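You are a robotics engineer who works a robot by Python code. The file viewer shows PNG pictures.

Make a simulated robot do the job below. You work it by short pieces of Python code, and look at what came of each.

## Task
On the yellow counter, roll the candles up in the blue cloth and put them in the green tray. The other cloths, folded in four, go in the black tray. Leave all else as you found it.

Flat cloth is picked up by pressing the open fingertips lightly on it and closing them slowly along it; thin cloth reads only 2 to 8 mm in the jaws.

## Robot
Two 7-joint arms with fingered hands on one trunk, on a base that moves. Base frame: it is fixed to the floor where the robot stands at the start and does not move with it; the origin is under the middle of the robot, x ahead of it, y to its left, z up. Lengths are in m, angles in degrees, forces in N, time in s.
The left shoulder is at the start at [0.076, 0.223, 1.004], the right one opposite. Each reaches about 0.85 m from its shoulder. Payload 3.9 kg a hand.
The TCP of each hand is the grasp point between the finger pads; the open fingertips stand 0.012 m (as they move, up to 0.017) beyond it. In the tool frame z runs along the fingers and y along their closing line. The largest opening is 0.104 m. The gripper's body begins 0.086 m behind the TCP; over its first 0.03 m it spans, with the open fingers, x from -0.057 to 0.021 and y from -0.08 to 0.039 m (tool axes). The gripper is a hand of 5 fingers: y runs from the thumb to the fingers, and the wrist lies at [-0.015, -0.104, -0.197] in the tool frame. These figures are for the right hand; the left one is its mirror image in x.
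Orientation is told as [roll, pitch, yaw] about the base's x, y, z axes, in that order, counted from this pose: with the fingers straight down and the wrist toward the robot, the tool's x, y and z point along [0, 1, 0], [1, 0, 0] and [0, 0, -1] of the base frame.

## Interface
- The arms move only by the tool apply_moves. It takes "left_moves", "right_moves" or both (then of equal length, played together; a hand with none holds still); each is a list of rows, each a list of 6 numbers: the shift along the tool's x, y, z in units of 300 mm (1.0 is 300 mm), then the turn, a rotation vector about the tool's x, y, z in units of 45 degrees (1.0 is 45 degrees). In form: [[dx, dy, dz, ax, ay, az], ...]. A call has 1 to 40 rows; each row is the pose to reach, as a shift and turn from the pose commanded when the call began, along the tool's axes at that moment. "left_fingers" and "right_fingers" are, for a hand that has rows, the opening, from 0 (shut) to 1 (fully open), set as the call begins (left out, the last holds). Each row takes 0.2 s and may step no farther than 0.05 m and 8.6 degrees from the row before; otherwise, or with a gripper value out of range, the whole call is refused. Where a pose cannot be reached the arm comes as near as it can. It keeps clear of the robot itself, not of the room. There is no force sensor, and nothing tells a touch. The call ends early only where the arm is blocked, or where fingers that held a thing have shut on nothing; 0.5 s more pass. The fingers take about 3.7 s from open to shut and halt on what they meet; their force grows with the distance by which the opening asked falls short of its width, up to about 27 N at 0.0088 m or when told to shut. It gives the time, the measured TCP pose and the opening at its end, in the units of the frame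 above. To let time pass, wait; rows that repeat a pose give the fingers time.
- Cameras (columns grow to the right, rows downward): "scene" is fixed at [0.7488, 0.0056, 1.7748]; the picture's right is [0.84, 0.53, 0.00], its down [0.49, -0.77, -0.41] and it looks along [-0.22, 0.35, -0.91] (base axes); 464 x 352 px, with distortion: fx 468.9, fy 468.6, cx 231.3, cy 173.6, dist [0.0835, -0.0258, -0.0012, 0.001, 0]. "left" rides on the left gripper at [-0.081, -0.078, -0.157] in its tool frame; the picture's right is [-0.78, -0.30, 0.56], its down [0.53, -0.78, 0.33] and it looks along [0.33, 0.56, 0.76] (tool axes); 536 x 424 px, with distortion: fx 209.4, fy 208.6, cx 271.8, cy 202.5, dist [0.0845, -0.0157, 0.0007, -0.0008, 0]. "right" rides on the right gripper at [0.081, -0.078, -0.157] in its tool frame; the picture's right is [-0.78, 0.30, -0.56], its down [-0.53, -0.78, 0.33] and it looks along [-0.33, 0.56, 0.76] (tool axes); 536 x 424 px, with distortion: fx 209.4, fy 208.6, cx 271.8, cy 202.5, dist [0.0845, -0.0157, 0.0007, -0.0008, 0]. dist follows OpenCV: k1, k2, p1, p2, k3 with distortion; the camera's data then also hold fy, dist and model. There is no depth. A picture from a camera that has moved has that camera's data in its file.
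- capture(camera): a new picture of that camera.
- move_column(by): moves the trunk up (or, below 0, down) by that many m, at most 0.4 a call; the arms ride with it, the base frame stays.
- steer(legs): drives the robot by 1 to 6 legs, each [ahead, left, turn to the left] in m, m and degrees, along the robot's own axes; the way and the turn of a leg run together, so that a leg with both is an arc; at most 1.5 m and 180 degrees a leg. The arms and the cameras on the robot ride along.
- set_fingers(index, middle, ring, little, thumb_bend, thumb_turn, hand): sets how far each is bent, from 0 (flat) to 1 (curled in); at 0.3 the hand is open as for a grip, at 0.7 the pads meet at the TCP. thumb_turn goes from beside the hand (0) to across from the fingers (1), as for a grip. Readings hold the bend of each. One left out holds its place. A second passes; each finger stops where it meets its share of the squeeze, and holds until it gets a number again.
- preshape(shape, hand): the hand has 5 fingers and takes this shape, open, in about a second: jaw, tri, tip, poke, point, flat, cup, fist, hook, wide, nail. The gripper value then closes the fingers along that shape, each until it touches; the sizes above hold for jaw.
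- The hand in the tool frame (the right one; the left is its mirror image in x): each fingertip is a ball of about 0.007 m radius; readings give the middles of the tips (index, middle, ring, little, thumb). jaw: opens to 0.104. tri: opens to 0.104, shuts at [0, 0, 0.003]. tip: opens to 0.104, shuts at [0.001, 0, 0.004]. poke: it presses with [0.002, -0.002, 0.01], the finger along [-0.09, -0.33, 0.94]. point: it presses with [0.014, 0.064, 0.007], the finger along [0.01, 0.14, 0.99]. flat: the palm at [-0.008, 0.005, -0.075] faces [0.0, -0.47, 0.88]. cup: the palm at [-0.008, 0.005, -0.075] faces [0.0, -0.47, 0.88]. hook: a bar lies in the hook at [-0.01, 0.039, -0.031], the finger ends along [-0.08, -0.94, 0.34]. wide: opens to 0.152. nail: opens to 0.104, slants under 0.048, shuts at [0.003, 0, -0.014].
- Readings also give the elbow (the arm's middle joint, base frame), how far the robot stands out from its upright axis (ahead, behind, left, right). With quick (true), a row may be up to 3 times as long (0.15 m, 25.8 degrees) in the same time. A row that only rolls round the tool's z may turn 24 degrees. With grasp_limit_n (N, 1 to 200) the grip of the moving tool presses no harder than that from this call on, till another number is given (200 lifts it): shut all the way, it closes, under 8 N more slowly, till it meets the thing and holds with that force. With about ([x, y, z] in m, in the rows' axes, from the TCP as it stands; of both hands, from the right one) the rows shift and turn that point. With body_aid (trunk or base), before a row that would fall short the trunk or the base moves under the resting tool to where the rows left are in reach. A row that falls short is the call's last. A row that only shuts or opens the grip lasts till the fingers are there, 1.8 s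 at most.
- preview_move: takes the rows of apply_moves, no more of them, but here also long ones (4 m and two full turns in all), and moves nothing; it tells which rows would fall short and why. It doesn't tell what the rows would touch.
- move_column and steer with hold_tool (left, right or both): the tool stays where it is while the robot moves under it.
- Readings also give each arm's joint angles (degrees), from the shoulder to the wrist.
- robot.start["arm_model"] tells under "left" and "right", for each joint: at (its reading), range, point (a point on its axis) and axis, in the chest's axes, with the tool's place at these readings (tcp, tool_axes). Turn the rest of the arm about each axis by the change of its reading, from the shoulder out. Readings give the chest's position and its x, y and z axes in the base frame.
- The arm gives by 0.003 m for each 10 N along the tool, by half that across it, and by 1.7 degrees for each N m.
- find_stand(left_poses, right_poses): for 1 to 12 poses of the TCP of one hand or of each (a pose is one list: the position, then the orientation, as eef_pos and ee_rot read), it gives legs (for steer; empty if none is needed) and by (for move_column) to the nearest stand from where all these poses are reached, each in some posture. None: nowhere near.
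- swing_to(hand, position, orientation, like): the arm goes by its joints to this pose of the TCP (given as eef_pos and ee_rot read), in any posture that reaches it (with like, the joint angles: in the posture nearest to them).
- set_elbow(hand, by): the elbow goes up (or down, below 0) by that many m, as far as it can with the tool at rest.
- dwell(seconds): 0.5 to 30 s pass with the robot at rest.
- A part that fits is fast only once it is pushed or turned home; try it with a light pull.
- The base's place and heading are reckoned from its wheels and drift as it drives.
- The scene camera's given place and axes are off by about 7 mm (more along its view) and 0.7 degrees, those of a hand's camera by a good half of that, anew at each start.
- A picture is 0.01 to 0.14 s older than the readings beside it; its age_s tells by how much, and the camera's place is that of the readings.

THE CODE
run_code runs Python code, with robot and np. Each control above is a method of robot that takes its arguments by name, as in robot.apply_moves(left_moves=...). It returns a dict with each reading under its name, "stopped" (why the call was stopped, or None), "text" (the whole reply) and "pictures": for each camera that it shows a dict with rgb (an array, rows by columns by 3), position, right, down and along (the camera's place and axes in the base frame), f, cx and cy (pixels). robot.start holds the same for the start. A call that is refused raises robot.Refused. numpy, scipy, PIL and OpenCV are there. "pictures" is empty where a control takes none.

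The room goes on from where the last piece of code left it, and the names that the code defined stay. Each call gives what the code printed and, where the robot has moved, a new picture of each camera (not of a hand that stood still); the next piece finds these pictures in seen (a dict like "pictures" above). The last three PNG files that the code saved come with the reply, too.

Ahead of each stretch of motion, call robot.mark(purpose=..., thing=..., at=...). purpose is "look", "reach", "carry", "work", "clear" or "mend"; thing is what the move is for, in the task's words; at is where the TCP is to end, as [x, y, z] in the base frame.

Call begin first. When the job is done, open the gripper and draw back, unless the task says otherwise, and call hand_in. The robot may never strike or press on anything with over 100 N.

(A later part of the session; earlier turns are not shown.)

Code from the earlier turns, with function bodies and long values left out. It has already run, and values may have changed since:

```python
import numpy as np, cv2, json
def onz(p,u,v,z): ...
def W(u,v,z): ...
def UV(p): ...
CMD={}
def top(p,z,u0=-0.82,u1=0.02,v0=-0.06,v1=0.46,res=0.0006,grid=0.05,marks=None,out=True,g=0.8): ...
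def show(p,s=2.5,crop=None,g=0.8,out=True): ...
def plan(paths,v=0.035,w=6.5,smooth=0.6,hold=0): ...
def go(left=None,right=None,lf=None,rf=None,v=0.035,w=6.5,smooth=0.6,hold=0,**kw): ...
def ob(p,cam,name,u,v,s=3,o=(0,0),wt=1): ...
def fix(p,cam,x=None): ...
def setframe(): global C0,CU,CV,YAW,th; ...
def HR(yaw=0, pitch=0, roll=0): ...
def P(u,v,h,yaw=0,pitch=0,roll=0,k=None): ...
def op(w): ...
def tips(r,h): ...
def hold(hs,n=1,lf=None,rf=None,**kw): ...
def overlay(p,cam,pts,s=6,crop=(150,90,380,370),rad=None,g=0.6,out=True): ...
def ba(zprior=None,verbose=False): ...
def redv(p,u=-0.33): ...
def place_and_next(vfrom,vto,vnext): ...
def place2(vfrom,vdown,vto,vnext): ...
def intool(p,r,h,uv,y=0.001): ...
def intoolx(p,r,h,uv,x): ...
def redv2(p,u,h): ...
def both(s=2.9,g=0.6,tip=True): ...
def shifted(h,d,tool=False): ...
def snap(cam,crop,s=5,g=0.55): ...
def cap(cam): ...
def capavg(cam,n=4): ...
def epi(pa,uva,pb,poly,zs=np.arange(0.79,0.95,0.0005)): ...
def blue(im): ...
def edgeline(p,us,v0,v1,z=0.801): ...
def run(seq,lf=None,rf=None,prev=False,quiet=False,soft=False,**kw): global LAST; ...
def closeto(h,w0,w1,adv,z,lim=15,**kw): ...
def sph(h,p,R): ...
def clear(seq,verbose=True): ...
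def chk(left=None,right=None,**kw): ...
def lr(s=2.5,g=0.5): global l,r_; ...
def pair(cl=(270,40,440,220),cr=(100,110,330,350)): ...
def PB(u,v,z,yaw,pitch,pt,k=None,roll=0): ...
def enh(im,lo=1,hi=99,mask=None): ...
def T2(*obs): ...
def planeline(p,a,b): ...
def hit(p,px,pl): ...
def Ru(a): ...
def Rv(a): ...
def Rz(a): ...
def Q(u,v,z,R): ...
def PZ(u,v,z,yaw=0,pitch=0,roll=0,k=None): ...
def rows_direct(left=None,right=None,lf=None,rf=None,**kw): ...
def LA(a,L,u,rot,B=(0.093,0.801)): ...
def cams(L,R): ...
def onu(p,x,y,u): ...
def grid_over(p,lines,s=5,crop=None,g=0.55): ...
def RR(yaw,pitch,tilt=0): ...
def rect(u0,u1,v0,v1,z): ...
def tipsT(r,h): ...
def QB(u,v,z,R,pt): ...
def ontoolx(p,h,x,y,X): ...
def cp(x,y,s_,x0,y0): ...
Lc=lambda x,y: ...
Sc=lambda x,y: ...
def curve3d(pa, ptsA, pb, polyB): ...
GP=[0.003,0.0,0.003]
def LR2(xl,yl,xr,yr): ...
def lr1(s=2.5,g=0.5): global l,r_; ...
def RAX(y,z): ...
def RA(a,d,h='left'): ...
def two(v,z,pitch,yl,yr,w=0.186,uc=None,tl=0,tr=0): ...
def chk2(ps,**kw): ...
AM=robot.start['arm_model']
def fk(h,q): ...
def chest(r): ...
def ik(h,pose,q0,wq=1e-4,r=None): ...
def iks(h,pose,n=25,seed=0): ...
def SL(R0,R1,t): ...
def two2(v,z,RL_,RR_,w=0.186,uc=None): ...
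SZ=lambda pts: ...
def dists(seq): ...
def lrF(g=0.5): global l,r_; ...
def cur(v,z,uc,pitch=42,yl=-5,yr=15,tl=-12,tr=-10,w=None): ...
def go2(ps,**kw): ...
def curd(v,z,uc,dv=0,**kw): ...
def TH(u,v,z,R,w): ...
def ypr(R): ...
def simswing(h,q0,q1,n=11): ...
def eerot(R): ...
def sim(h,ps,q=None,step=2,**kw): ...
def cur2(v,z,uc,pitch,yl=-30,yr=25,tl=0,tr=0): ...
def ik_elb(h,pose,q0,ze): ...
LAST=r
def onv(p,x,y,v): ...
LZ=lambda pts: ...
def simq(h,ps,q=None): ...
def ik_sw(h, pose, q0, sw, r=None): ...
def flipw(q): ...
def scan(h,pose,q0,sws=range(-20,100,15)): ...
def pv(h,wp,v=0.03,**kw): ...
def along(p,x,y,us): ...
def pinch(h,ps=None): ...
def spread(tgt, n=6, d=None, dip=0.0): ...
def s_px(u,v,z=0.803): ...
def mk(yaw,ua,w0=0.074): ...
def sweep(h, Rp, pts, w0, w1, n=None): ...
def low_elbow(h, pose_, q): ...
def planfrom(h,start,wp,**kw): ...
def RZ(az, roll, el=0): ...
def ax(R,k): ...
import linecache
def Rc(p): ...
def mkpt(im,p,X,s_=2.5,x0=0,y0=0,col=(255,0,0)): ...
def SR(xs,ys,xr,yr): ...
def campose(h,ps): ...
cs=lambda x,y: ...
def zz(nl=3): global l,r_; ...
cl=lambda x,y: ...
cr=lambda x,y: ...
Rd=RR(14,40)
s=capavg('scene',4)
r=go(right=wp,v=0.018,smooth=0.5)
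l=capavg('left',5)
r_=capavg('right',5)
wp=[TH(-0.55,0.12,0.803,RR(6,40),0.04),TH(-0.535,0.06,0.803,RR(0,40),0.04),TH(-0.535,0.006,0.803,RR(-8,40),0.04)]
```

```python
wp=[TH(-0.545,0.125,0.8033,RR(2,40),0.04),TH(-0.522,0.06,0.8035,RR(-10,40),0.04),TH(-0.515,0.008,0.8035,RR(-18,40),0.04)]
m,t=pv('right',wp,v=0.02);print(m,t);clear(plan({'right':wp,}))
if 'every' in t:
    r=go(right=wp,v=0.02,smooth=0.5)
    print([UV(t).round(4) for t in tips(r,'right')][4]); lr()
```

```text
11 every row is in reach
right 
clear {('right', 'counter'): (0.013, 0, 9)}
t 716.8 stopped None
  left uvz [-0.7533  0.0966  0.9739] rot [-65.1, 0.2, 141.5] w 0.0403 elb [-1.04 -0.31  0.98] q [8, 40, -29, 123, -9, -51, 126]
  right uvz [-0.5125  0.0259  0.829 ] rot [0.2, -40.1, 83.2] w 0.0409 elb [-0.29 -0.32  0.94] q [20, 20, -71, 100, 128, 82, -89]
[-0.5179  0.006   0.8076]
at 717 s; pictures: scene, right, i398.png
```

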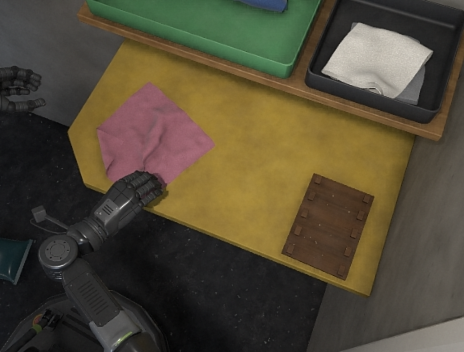

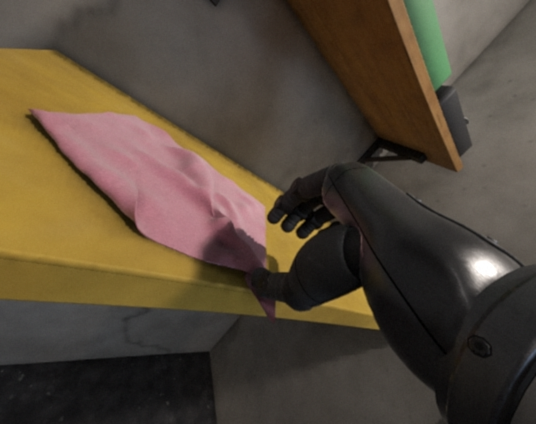

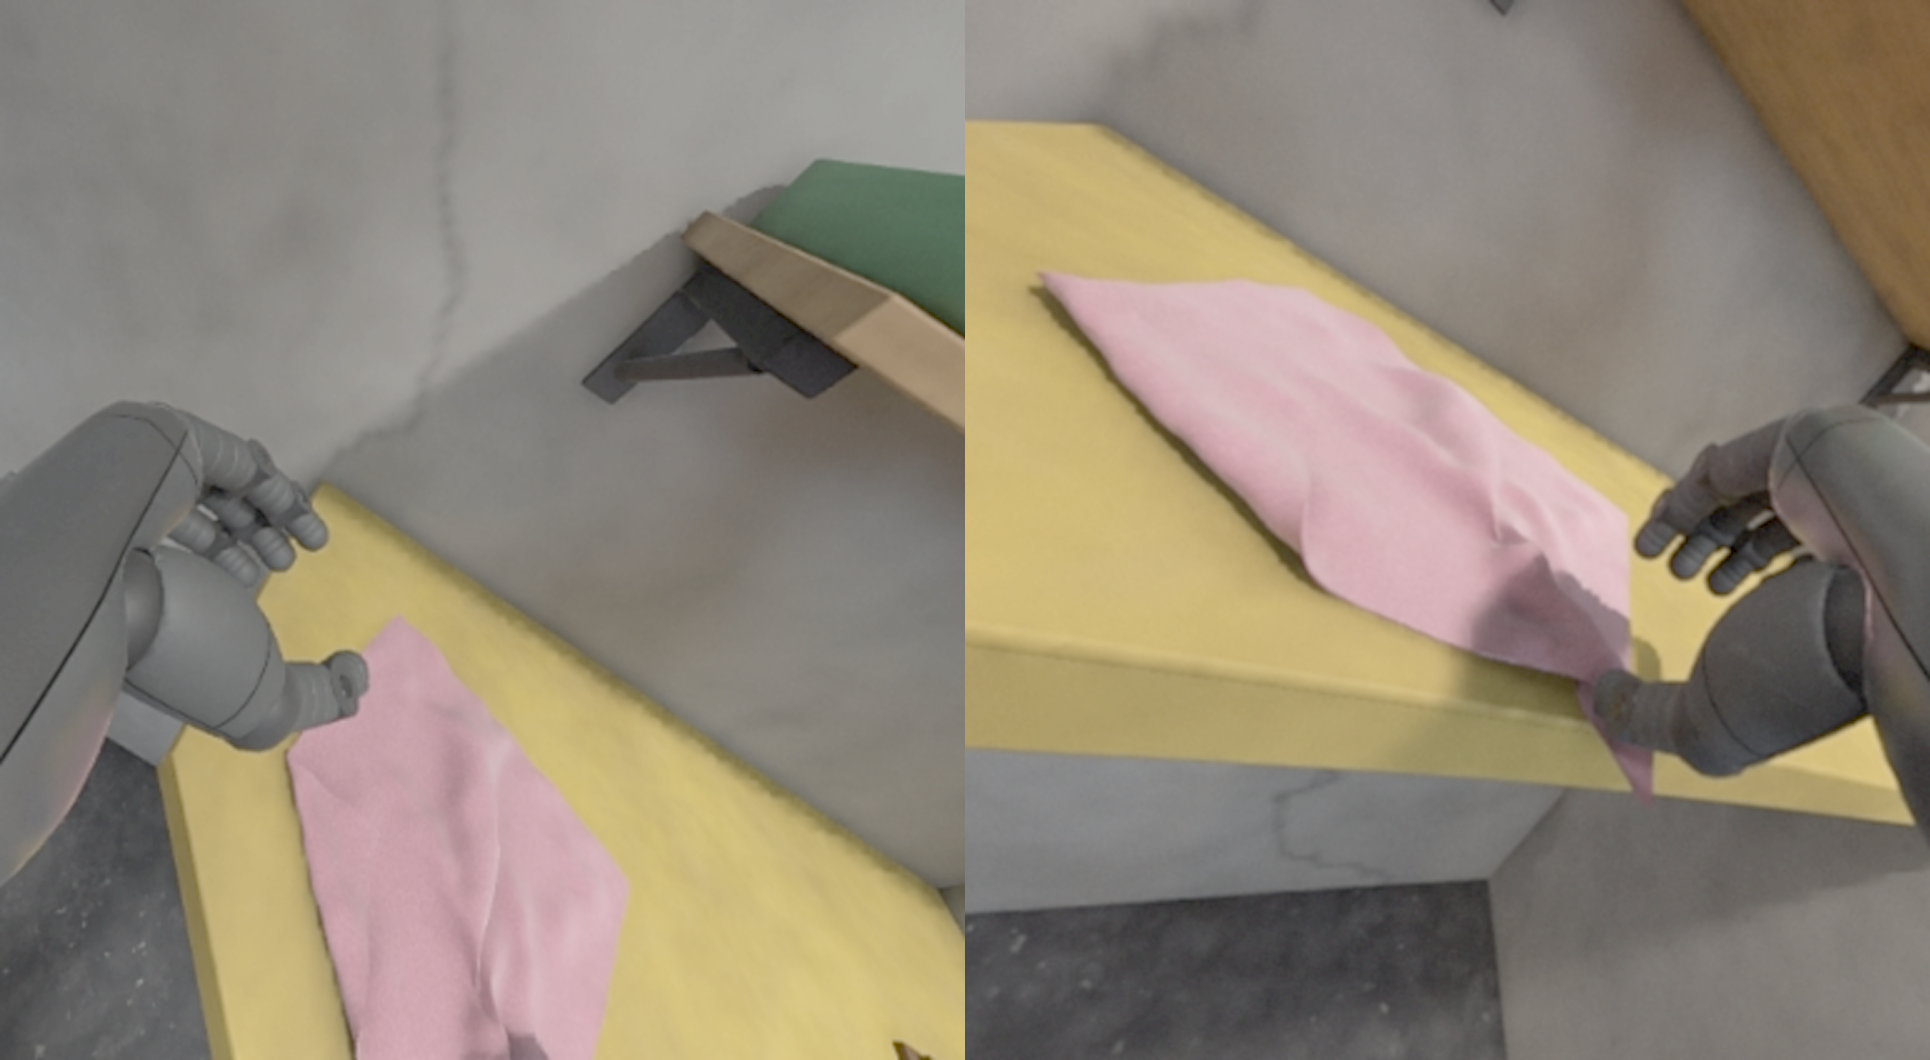

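```python
s=capavg('scene',8); l=capavg('left',4); r_=capavg('right',4)
top(s,0.803,-0.78,-0.35,-0.06,0.37,0.0004)
top(l,0.803,-0.78,-0.35,-0.06,0.37,0.0004,g=0.6)
show(r_,4.5,(10,90,320,335),0.6)
```

```text
at 717 s; pictures: top399.png, top400.png, im401.png
```

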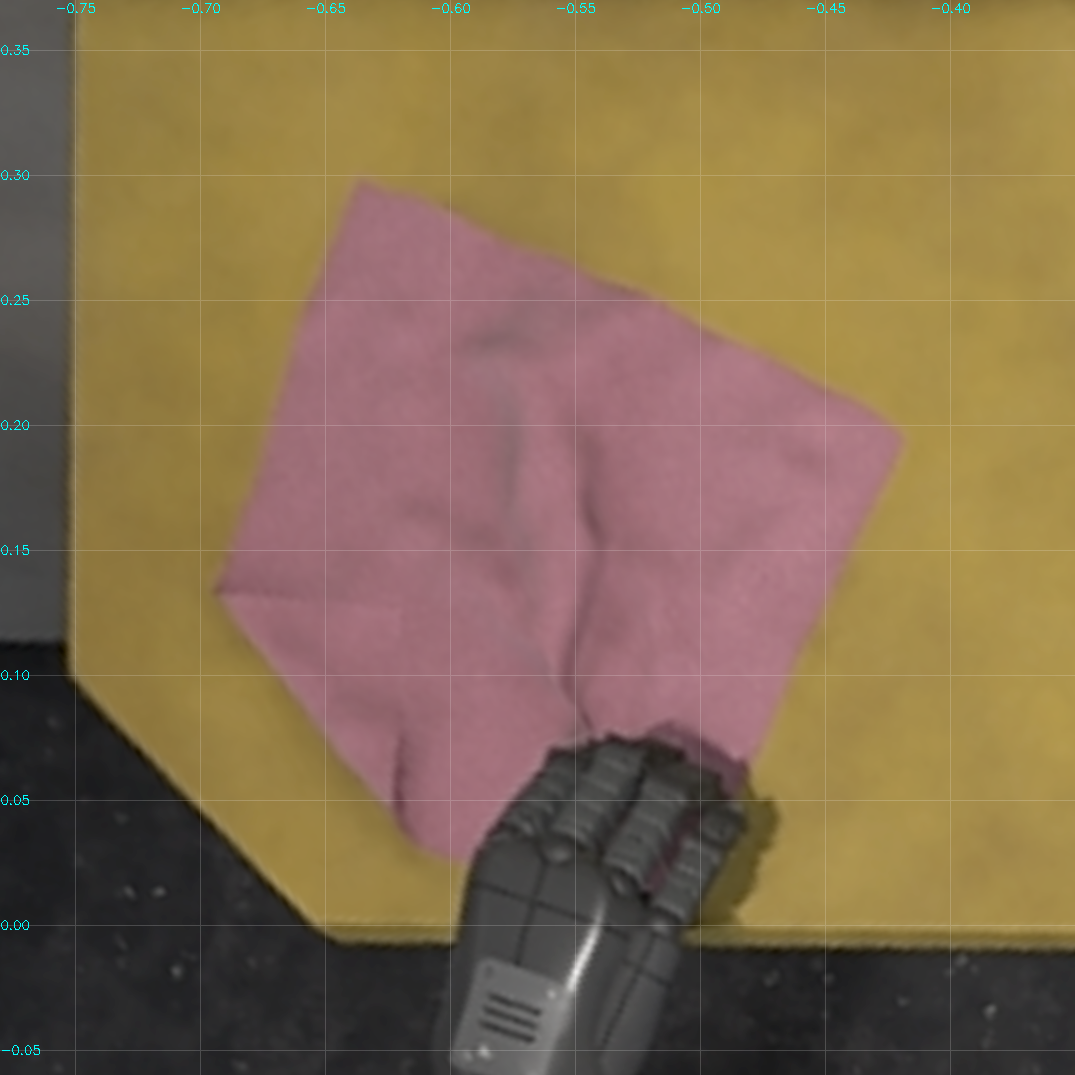

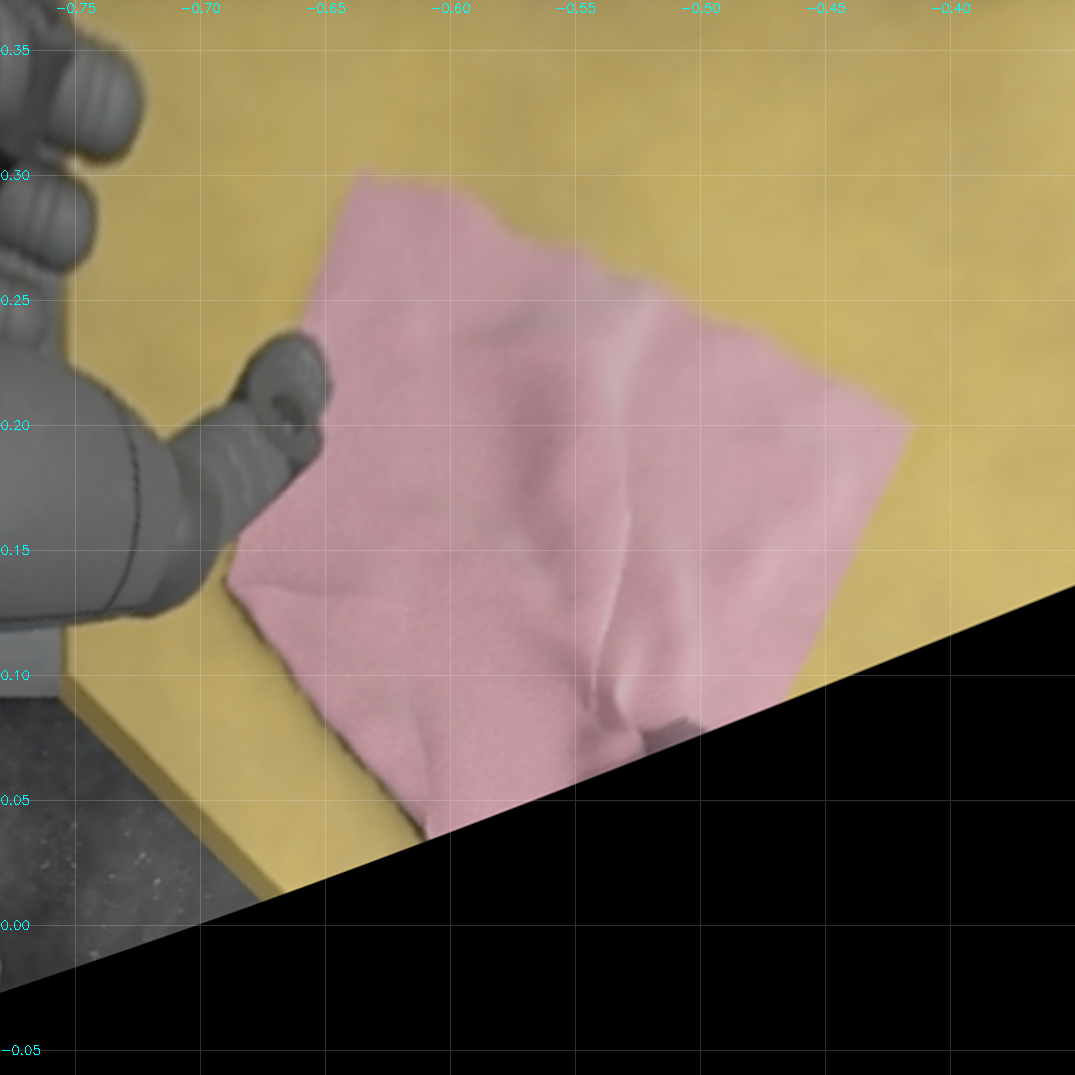

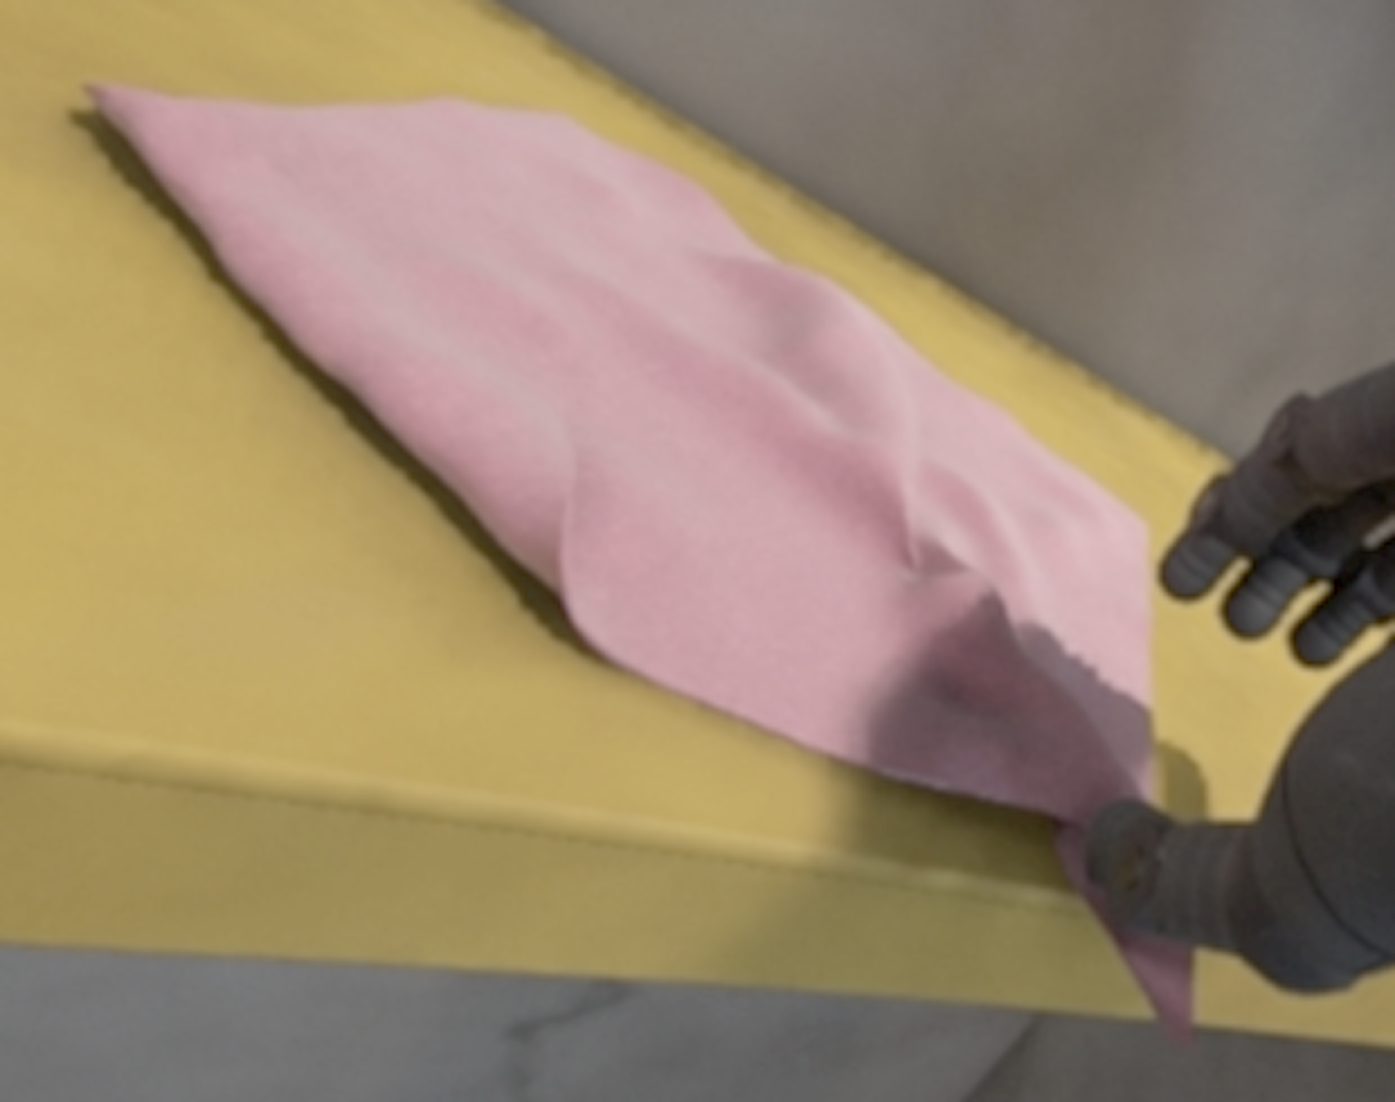

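```python
print(UV(onz(r_,*cp(1187,1048,4.5,10,90),0.80)).round(3),UV(onz(r_,*cp(1187,1048,4.5,10,90),0.79)).round(3))
def simp(h,wp,q=None,step=2,**kw):
    sq=plan({h:wp},**kw)[h];o=simq(h,sq,q)
    for (q_,e,el) in o[::step]+[o[-1]]: print('  ',np.round(q_).astype(int).tolist(),np.round(e,4),np.round(el,2))
    return o[-1][0]
Rp=RR(-18,62);w0=0.055
app=[TH(-0.515,-0.004,0.8035,RR(-18,40),0.04),TH(-0.518,-0.02,0.815,RR(-18,43),0.04),TH(-0.525,-0.062,0.80,RR(-18,52),w0),TH(-0.522,-0.055,0.762,Rp,w0),TH(-0.515,-0.022,0.758,Rp,w0)]
lift=[QB(-0.512,-0.012,0.812,Rp,GP),QB(-0.50,0.02,0.90,RR(-8,64),GP),QB(-0.47,0.06,1.03,RR(8,56),GP),QB(-0.45,0.07,1.14,RR(20,44),GP)]
print('as is');simp('right',app+lift,v=0.025)
b=low_elbow('right',CMD['right'],LAST['right_joint angles']);print(b)
print('low');simp('right',app+lift,b[0],v=0.025)
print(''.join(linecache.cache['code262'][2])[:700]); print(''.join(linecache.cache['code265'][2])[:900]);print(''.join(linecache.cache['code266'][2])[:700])
```

```text
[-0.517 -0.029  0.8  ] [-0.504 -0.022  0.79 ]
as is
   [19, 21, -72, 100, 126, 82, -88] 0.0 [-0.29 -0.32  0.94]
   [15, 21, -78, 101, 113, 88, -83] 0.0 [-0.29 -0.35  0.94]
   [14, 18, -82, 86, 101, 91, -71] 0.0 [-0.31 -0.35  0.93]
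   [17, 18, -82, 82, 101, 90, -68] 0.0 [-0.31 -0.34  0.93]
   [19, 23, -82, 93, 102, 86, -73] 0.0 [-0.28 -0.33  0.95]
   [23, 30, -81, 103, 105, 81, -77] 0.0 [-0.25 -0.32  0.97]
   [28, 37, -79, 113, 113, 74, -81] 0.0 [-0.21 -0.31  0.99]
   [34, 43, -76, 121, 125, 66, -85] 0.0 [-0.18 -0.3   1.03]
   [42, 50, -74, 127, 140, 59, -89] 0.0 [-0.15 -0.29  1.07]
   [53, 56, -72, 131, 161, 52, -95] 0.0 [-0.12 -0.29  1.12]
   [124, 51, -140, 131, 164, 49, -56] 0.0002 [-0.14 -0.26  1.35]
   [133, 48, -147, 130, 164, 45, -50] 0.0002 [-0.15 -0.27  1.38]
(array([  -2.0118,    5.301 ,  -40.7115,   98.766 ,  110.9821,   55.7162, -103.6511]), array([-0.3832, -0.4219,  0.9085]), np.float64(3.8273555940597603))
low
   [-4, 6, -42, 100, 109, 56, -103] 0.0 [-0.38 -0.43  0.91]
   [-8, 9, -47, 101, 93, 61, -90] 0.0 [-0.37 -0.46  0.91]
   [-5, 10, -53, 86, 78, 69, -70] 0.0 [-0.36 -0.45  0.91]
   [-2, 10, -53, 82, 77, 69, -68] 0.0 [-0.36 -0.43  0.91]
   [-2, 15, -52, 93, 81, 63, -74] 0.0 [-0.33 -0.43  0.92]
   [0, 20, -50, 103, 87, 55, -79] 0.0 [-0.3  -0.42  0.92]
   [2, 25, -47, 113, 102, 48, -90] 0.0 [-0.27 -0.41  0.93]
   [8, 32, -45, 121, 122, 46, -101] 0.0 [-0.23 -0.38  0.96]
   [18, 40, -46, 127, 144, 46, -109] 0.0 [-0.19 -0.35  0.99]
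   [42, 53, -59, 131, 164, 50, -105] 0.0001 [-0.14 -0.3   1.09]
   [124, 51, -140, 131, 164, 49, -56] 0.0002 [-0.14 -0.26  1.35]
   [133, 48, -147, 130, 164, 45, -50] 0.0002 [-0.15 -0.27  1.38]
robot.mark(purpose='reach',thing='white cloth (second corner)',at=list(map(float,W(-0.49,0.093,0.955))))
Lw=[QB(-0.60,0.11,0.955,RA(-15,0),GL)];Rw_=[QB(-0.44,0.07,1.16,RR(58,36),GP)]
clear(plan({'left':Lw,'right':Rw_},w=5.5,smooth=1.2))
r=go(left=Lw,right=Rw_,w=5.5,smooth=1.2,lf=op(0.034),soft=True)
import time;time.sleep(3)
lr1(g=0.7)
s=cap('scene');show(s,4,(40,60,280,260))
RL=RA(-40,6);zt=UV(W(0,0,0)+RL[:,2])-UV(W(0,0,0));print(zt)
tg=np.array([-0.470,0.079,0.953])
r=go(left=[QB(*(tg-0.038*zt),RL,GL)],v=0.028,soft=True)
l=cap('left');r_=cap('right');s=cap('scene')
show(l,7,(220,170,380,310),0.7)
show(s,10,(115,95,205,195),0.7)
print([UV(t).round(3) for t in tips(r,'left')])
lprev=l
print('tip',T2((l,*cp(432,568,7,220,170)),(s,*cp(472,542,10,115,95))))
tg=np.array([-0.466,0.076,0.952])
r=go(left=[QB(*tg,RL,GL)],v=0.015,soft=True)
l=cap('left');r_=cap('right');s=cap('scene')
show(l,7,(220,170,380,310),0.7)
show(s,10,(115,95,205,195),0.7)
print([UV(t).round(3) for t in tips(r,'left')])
at 717 s; pictures: none, as the robot has not moved
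```

```python
for yaw in (0,10):
    Rp=RR(yaw,62)
    app=[TH(-0.515,-0.004,0.8035,RR(-18,40),0.04),TH(-0.517,-0.02,0.815,RR(-15,43),0.04),TH(-0.517,-0.062,0.80,RR(yaw/2-5,52),w0),TH(-0.515,-0.055,0.762,Rp,w0),TH(-0.513,-0.022,0.758,Rp,w0)]
    lift=[QB(-0.512,-0.012,0.812,Rp,GP),QB(-0.50,0.02,0.89,RR(20,64),GP),QB(-0.47,0.06,1.02,RR(25,56),GP),QB(-0.45,0.07,1.14,RR(30,42),GP)]
    print(yaw);simp('right',app+lift,b[0],v=0.025)
```

```text
0
   [-4, 7, -42, 101, 110, 56, -103] 0.0 [-0.38 -0.43  0.91]
   [-8, 15, -46, 105, 99, 52, -92] 0.0 [-0.33 -0.46  0.92]
   [-6, 22, -54, 96, 81, 54, -68] 0.0 [-0.3  -0.45  0.93]
   [0, 22, -57, 87, 75, 57, -57] 0.0 [-0.29 -0.42  0.93]
   [1, 27, -56, 95, 78, 50, -58] 0.0 [-0.26 -0.42  0.94]
   [7, 37, -56, 102, 79, 40, -51] 0.0 [-0.22 -0.4   0.97]
   [10, 42, -53, 108, 87, 31, -54] 0.0 [-0.19 -0.39  0.99]
   [16, 47, -52, 115, 107, 27, -68] 0.0 [-0.17 -0.37  1.01]
   [28, 54, -57, 120, 129, 27, -79] 0.0 [-0.14 -0.34  1.06]
   [45, 60, -66, 124, 154, 28, -90] 0.0 [-0.11 -0.32  1.12]
   [91, 64, -106, 126, 164, 29, -78] 0.0001 [-0.1  -0.29  1.23]
   [125, 58, -135, 125, 164, 25, -61] 0.0 [-0.12 -0.29  1.33]
   [125, 58, -135, 125, 164, 25, -61] 0.0 [-0.12 -0.29  1.33]
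10
   [-4, 7, -42, 101, 110, 56, -103] 0.0 [-0.38 -0.43  0.91]
   [-8, 15, -45, 105, 102, 51, -94] 0.0 [-0.33 -0.46  0.92]
   [-7, 24, -51, 103, 88, 47, -74] 0.0 [-0.28 -0.46  0.93]
   [0, 28, -59, 90, 72, 52, -51] 0.0 [-0.26 -0.43  0.94]
   [3, 29, -59, 90, 73, 49, -49] 0.0 [-0.25 -0.41  0.94]
   [5, 35, -57, 98, 76, 43, -50] 0.0 [-0.22 -0.4   0.96]
   [9, 40, -55, 105, 80, 36, -49] 0.0 [-0.2  -0.39  0.98]
   [12, 44, -51, 112, 96, 28, -61] 0.0 [-0.18 -0.38  1.  ]
   [21, 50, -54, 118, 119, 27, -74] 0.0 [-0.15 -0.36  1.03]
   [35, 57, -61, 122, 141, 27, -84] 0.0 [-0.12 -0.33  1.08]
   [60, 63, -76, 126, 164, 28, -91] 0.0001 [-0.1  -0.31  1.16]
   [115, 61, -127, 126, 164, 27, -67] 0.0001 [-0.11 -0.29  1.3 ]
   [125, 58, -135, 125, 164, 25, -61] 0.0 [-0.12 -0.29  1.33]
at 717 s; pictures: none, as the robot has not moved
```

```python
for ps,nm_ in [(QB(-0.512,-0.012,0.812,RR(5,62),GP),'pinch'),(QB(-0.50,0.02,0.89,RR(20,64),GP),'a'),(QB(-0.49,0.03,0.92,RR(15,70),GP),'b'),(QB(-0.48,0.04,0.96,RR(20,70),GP),'c'),(QB(-0.47,0.06,1.02,RR(25,56),GP),'d'),(QB(-0.45,0.07,1.14,RR(30,42),GP),'e')]:
    q=np.array([0,10,-30,100,60,30,-50.])
    for sw in (25,15,5,-5):
        q,e,el=ik_sw('right',ps,q,sw); print(nm_,sw,np.round(q).astype(int).tolist(),round(e,4),np.round(el,2))
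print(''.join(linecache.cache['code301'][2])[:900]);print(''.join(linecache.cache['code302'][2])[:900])
```

```text
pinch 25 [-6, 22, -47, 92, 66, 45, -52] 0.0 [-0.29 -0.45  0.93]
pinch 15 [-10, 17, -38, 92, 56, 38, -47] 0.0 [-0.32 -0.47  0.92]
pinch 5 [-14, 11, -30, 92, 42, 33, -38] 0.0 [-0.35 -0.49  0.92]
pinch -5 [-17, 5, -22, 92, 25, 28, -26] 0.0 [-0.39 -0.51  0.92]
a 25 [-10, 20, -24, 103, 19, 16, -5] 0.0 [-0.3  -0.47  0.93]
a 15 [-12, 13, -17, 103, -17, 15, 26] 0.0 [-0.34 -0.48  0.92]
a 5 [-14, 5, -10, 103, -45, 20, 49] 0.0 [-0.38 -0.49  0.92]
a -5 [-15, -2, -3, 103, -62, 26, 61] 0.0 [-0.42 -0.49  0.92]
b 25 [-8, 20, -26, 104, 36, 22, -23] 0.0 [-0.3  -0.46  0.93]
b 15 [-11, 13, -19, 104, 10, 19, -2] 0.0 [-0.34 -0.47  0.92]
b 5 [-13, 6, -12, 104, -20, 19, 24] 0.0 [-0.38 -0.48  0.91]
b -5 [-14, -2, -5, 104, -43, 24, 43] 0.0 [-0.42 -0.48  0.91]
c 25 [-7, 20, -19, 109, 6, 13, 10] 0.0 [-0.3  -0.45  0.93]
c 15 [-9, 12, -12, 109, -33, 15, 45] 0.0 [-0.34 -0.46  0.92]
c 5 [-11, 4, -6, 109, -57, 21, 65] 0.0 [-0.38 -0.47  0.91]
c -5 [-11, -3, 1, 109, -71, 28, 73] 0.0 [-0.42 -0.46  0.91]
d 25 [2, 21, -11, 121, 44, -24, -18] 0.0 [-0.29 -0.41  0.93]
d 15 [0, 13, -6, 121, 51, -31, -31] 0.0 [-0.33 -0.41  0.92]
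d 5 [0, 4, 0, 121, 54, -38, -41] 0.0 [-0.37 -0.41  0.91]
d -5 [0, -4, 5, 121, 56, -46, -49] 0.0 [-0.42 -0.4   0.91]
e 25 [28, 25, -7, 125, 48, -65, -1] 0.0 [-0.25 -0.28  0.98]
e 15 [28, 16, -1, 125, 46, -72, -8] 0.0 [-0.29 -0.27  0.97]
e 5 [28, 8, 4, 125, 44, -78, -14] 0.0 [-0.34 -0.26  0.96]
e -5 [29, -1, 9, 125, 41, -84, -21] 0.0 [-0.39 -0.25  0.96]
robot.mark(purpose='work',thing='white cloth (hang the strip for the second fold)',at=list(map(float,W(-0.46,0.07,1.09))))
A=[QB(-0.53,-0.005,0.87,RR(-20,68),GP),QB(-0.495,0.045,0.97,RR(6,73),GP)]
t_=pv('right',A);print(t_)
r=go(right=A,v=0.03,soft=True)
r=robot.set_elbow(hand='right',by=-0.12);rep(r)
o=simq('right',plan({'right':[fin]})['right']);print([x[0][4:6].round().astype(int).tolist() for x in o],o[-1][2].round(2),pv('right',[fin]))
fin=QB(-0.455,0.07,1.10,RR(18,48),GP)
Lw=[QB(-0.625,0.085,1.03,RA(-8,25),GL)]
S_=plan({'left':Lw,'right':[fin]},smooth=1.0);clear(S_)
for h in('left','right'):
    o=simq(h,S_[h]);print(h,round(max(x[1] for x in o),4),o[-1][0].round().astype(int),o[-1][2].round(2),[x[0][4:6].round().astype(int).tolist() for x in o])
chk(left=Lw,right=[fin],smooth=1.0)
at 717 s; pictures: none, as the robot has not moved
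```

```python
Rp=RR(2,62); w0=0.055
robot.mark(purpose='reach',thing='pink cloth (overhanging corner)',at=list(map(float,W(-0.515,-0.01,0.81))))
app=[TH(-0.515,-0.005,0.8035,RR(-18,40),0.04),TH(-0.517,-0.022,0.812,RR(-16,42),0.04),TH(-0.518,-0.065,0.805,RR(-8,51),0.05),TH(-0.516,-0.068,0.765,RR(-2,59),w0),TH(-0.515,-0.045,0.748,Rp,w0)]
m,t=pv('right',app,v=0.02,smooth=0.5);print(m,t);clear(plan({'right':app},v=0.02));simp('right',app,v=0.02)
if 'every' in t:
    r=go(right=app,v=0.02,smooth=0.5,rf=op(w0))
    print([UV(t).round(4) for t in tips(r,'right')]); lr(); s=capavg('scene',3); top(s,0.803,-0.72,-0.38,-0.08,0.2,0.0004)
```

```text
8 every row is in reach
right 
clear {('right', 'counter'): (0.028, 0, 9)}
   [20, 21, -72, 100, 127, 81, -88] 0.0 [-0.29 -0.32  0.94]
   [17, 25, -76, 105, 120, 82, -86] 0.0 [-0.27 -0.34  0.94]
   [15, 29, -82, 104, 109, 80, -78] 0.0 [-0.25 -0.36  0.95]
   [16, 29, -86, 92, 97, 79, -64] 0.0 [-0.25 -0.35  0.95]
   [18, 28, -88, 84, 93, 77, -55] 0.0 [-0.26 -0.34  0.95]
   [18, 28, -88, 84, 93, 77, -55] 0.0 [-0.26 -0.34  0.95]
t 719.5 stopped None
  left uvz [-0.753   0.0965  0.9739] rot [-65.1, 0.2, 141.5] w 0.0403 elb [-1.04 -0.31  0.98] q [8, 40, -29, 123, -9, -51, 126]
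  right uvz [-0.5178 -0.032   0.7837] rot [0.2, -62.0, 103.4] w 0.0552 elb [-0.26 -0.34  0.95] q [18, 28, -88, 85, 93, 77, -56]
[array([-0.5246, -0.012 ,  0.8118]), array([-0.5076, -0.0119,  0.8116]), array([-0.4906, -0.0148,  0.8148]), array([-0.4757, -0.0236,  0.8219]), array([-0.5176, -0.0459,  0.7503])]
at 720 s; pictures: scene, right, i402.png, top403.png
```

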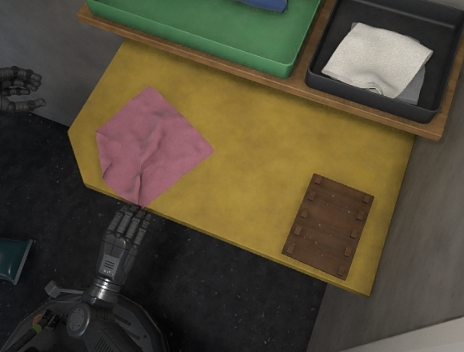

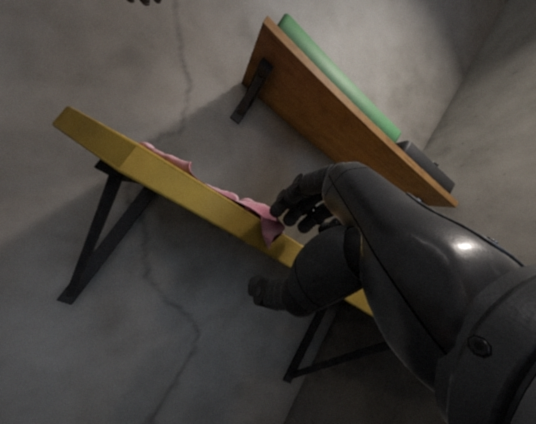

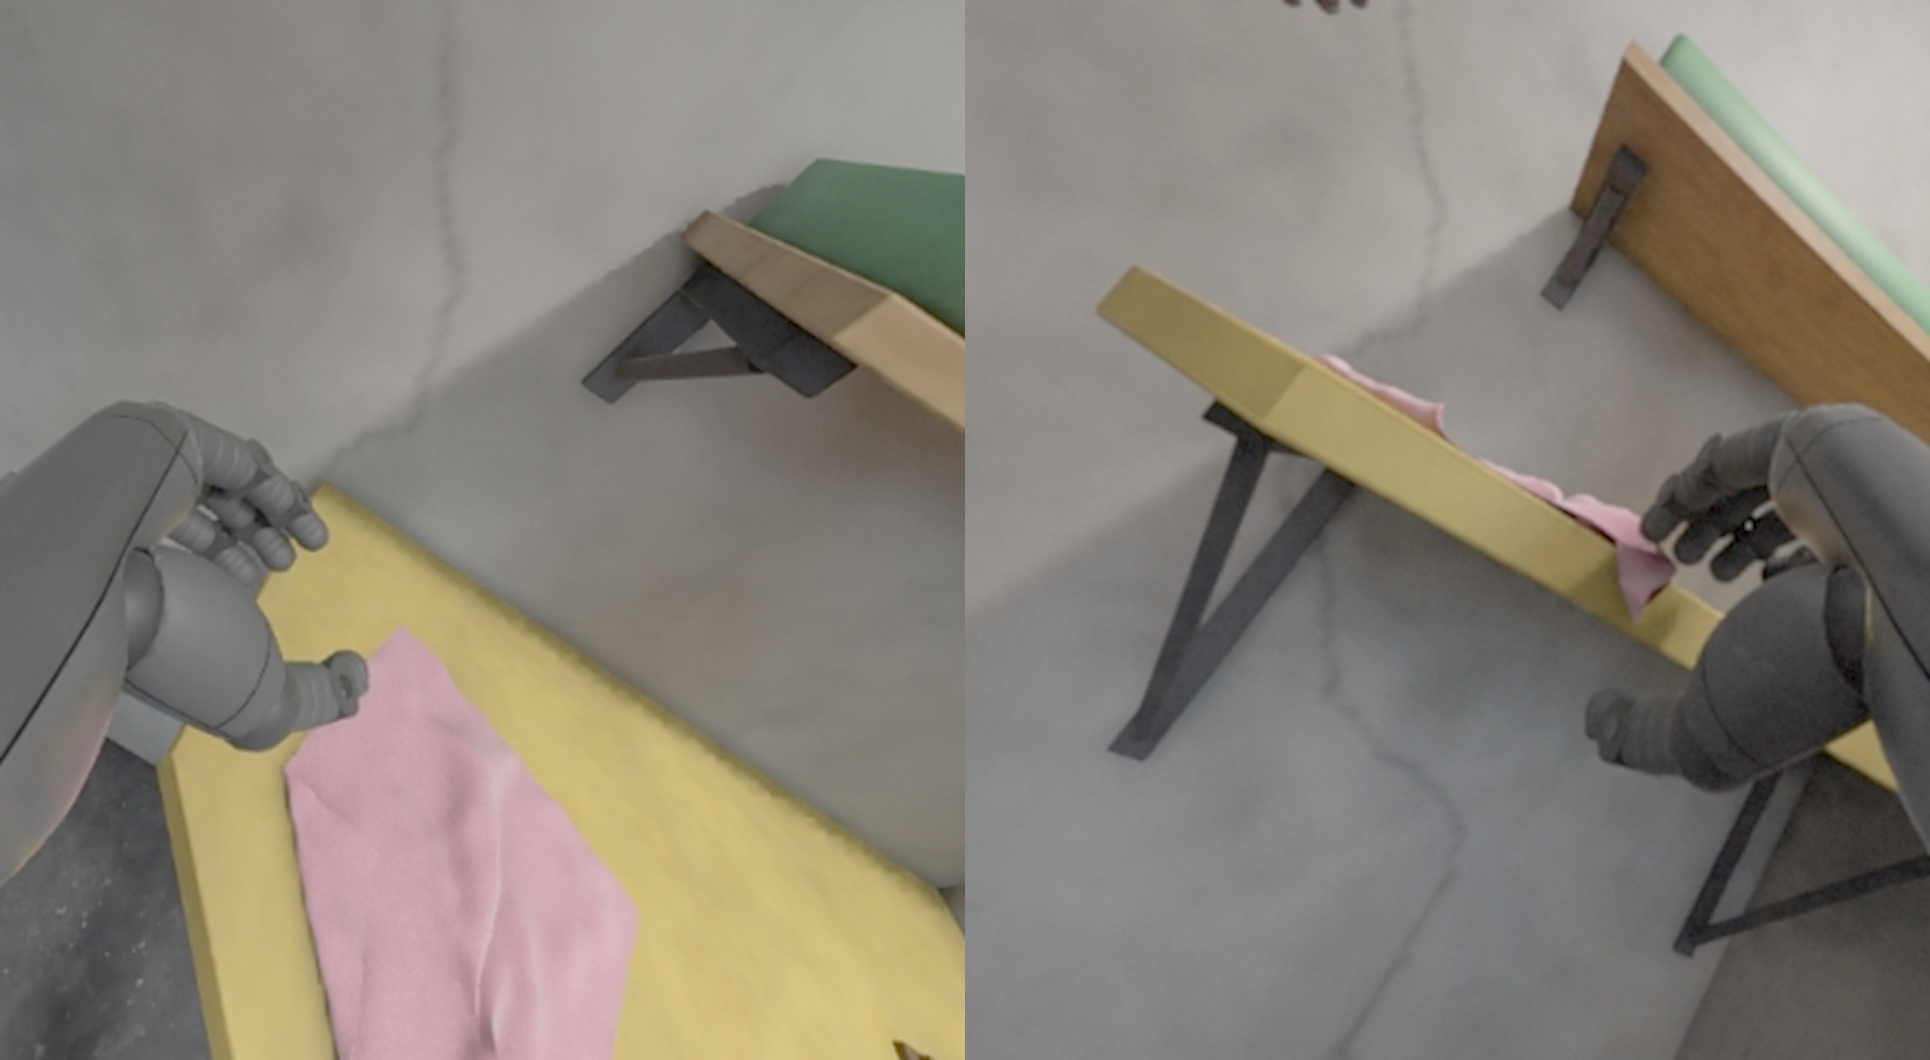

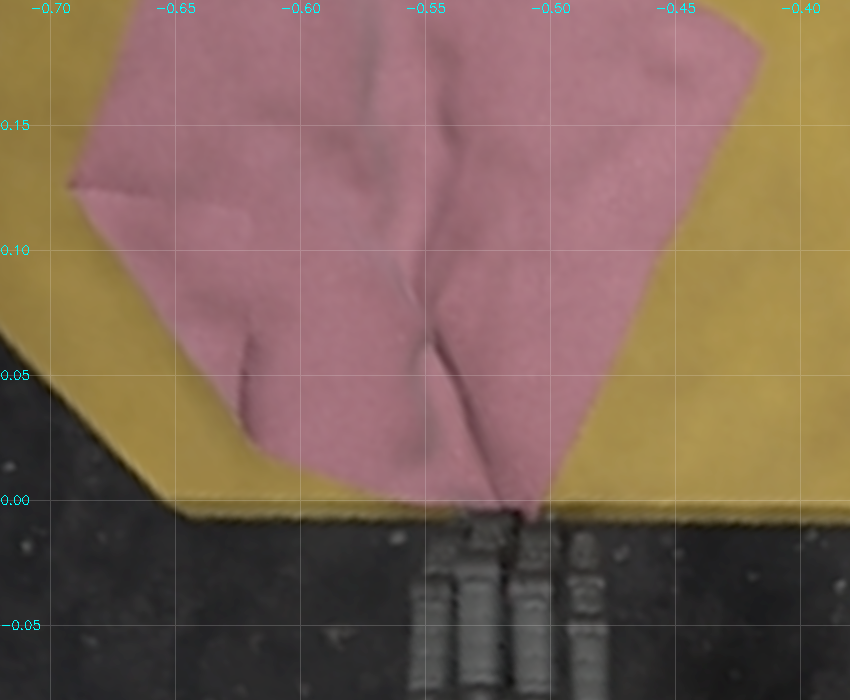

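```python
r_=capavg('right',10)
show(r_,16,(225,185,305,260),0.55)
for px in [(269,247),(261,218),(284,228),(247,205)]:
    print(px,[onv(r_,*px,v).tolist() for v in (-0.003,-0.015,-0.03)])
```

```text
(269, 247) [[-0.5069, -0.003, 0.7762], [-0.5121, -0.015, 0.7769], [-0.5185, -0.03, 0.7778]]
(261, 218) [[-0.531, -0.003, 0.7974], [-0.5348, -0.015, 0.7969], [-0.5395, -0.03, 0.7963]]
(284, 228) [[-0.5032, -0.003, 0.8014], [-0.5086, -0.015, 0.8007], [-0.5153, -0.03, 0.7997]]
(247, 205) [[-0.5507, -0.003, 0.801], [-0.5533, -0.015, 0.8003], [-0.5565, -0.03, 0.7994]]
at 720 s; pictures: im404.png
```

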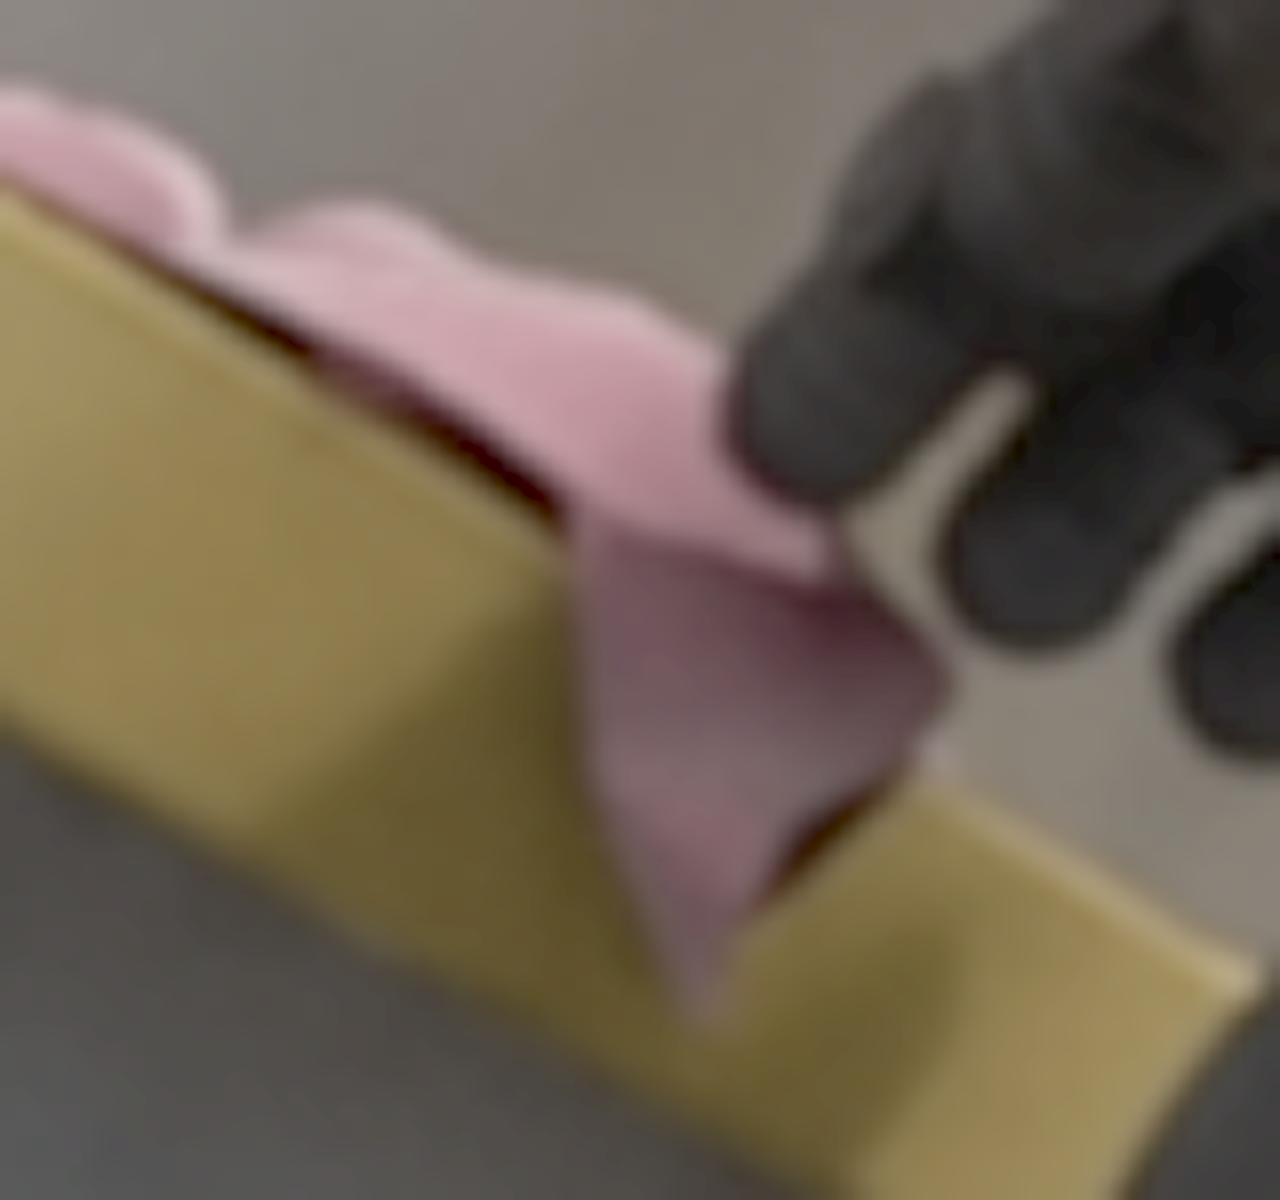

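```python
w0=0.066
r=go(right=[TH(-0.515,-0.035,0.748,Rp,w0),TH(-0.515,-0.012,0.750,Rp,w0),TH(-0.515,-0.001,0.754,Rp,w0)],rf=op(w0),v=0.012,smooth=0.4)
print([UV(t).round(4) for t in tips(r,'right')])
seq=sweep('right',Rp,[(-0.515,-0.001,0.754),(-0.515,-0.002,0.762),(-0.515,-0.009,0.771),(-0.515,-0.013,0.783),(-0.515,-0.015,0.792)],w0,0.024)
r=run({'right':seq},rf=op(0.024),soft=True)
print([UV(t).round(4) for t in tips(r,'right')])
r_=capavg('right',8); show(r_,14,(220,190,310,285),0.5)
```

```text
t 720.9 stopped None
  left uvz [-0.753   0.0967  0.9739] rot [-65.1, 0.2, 141.5] w 0.0403 elb [-1.04 -0.31  0.98] q [8, 40, -29, 123, -9, -51, 126]
  right uvz [-0.5174  0.0148  0.7932] rot [0.3, -61.9, 103.3] w 0.0645 elb [-0.26 -0.32  0.96] q [22, 26, -86, 83, 96, 73, -56]
[array([-0.5245,  0.0371,  0.8256]), array([-0.5069,  0.0378,  0.8277]), array([-0.4895,  0.0346,  0.8289]), array([-0.4762,  0.026 ,  0.8319]), array([-0.5167, -0.0022,  0.7556])]
!! stopped in row 8 (right hand): the held thing left the tool; the commanded pose is now the measured one {'right': 0.0035}
t 723.2 stopped stopped in row 8 (right hand): the held thing left the tool; the commanded pose is now the measured one
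  left uvz [-0.7529  0.0966  0.9739] rot [-65.1, 0.2, 141.5] w 0.0403 elb [-1.04 -0.31  0.98] q [8, 40, -29, 123, -9, -51, 126]
  right uvz [-0.5176 -0.009   0.8136] rot [0.3, -61.9, 103.3] w 0.0211 elb [-0.25 -0.33  0.96] q [20, 29, -86, 91, 96, 74, -60]
t 723.2 stopped stopped in row 8 (right hand): the held thing left the tool; the commanded pose is now the measured one
  left uvz [-0.7529  0.0966  0.9739] rot [-65.1, 0.2, 141.5] w 0.0403 elb [-1.04 -0.31  0.98] q [8, 40, -29, 123, -9, -51, 126]
  right uvz [-0.5176 -0.009   0.8136] rot [0.3, -61.9, 103.3] w 0.0211 elb [-0.25 -0.33  0.96] q [20, 29, -86, 91, 96, 74, -60]
[array([-0.5241,  0.0028,  0.8284]), array([-0.5068,  0.0038,  0.8274]), array([-0.4902,  0.0004,  0.8304]), array([-0.4754, -0.0079,  0.8376]), array([-0.5169, -0.0155,  0.7951])]
at 723 s; pictures: scene, right, im405.png
```

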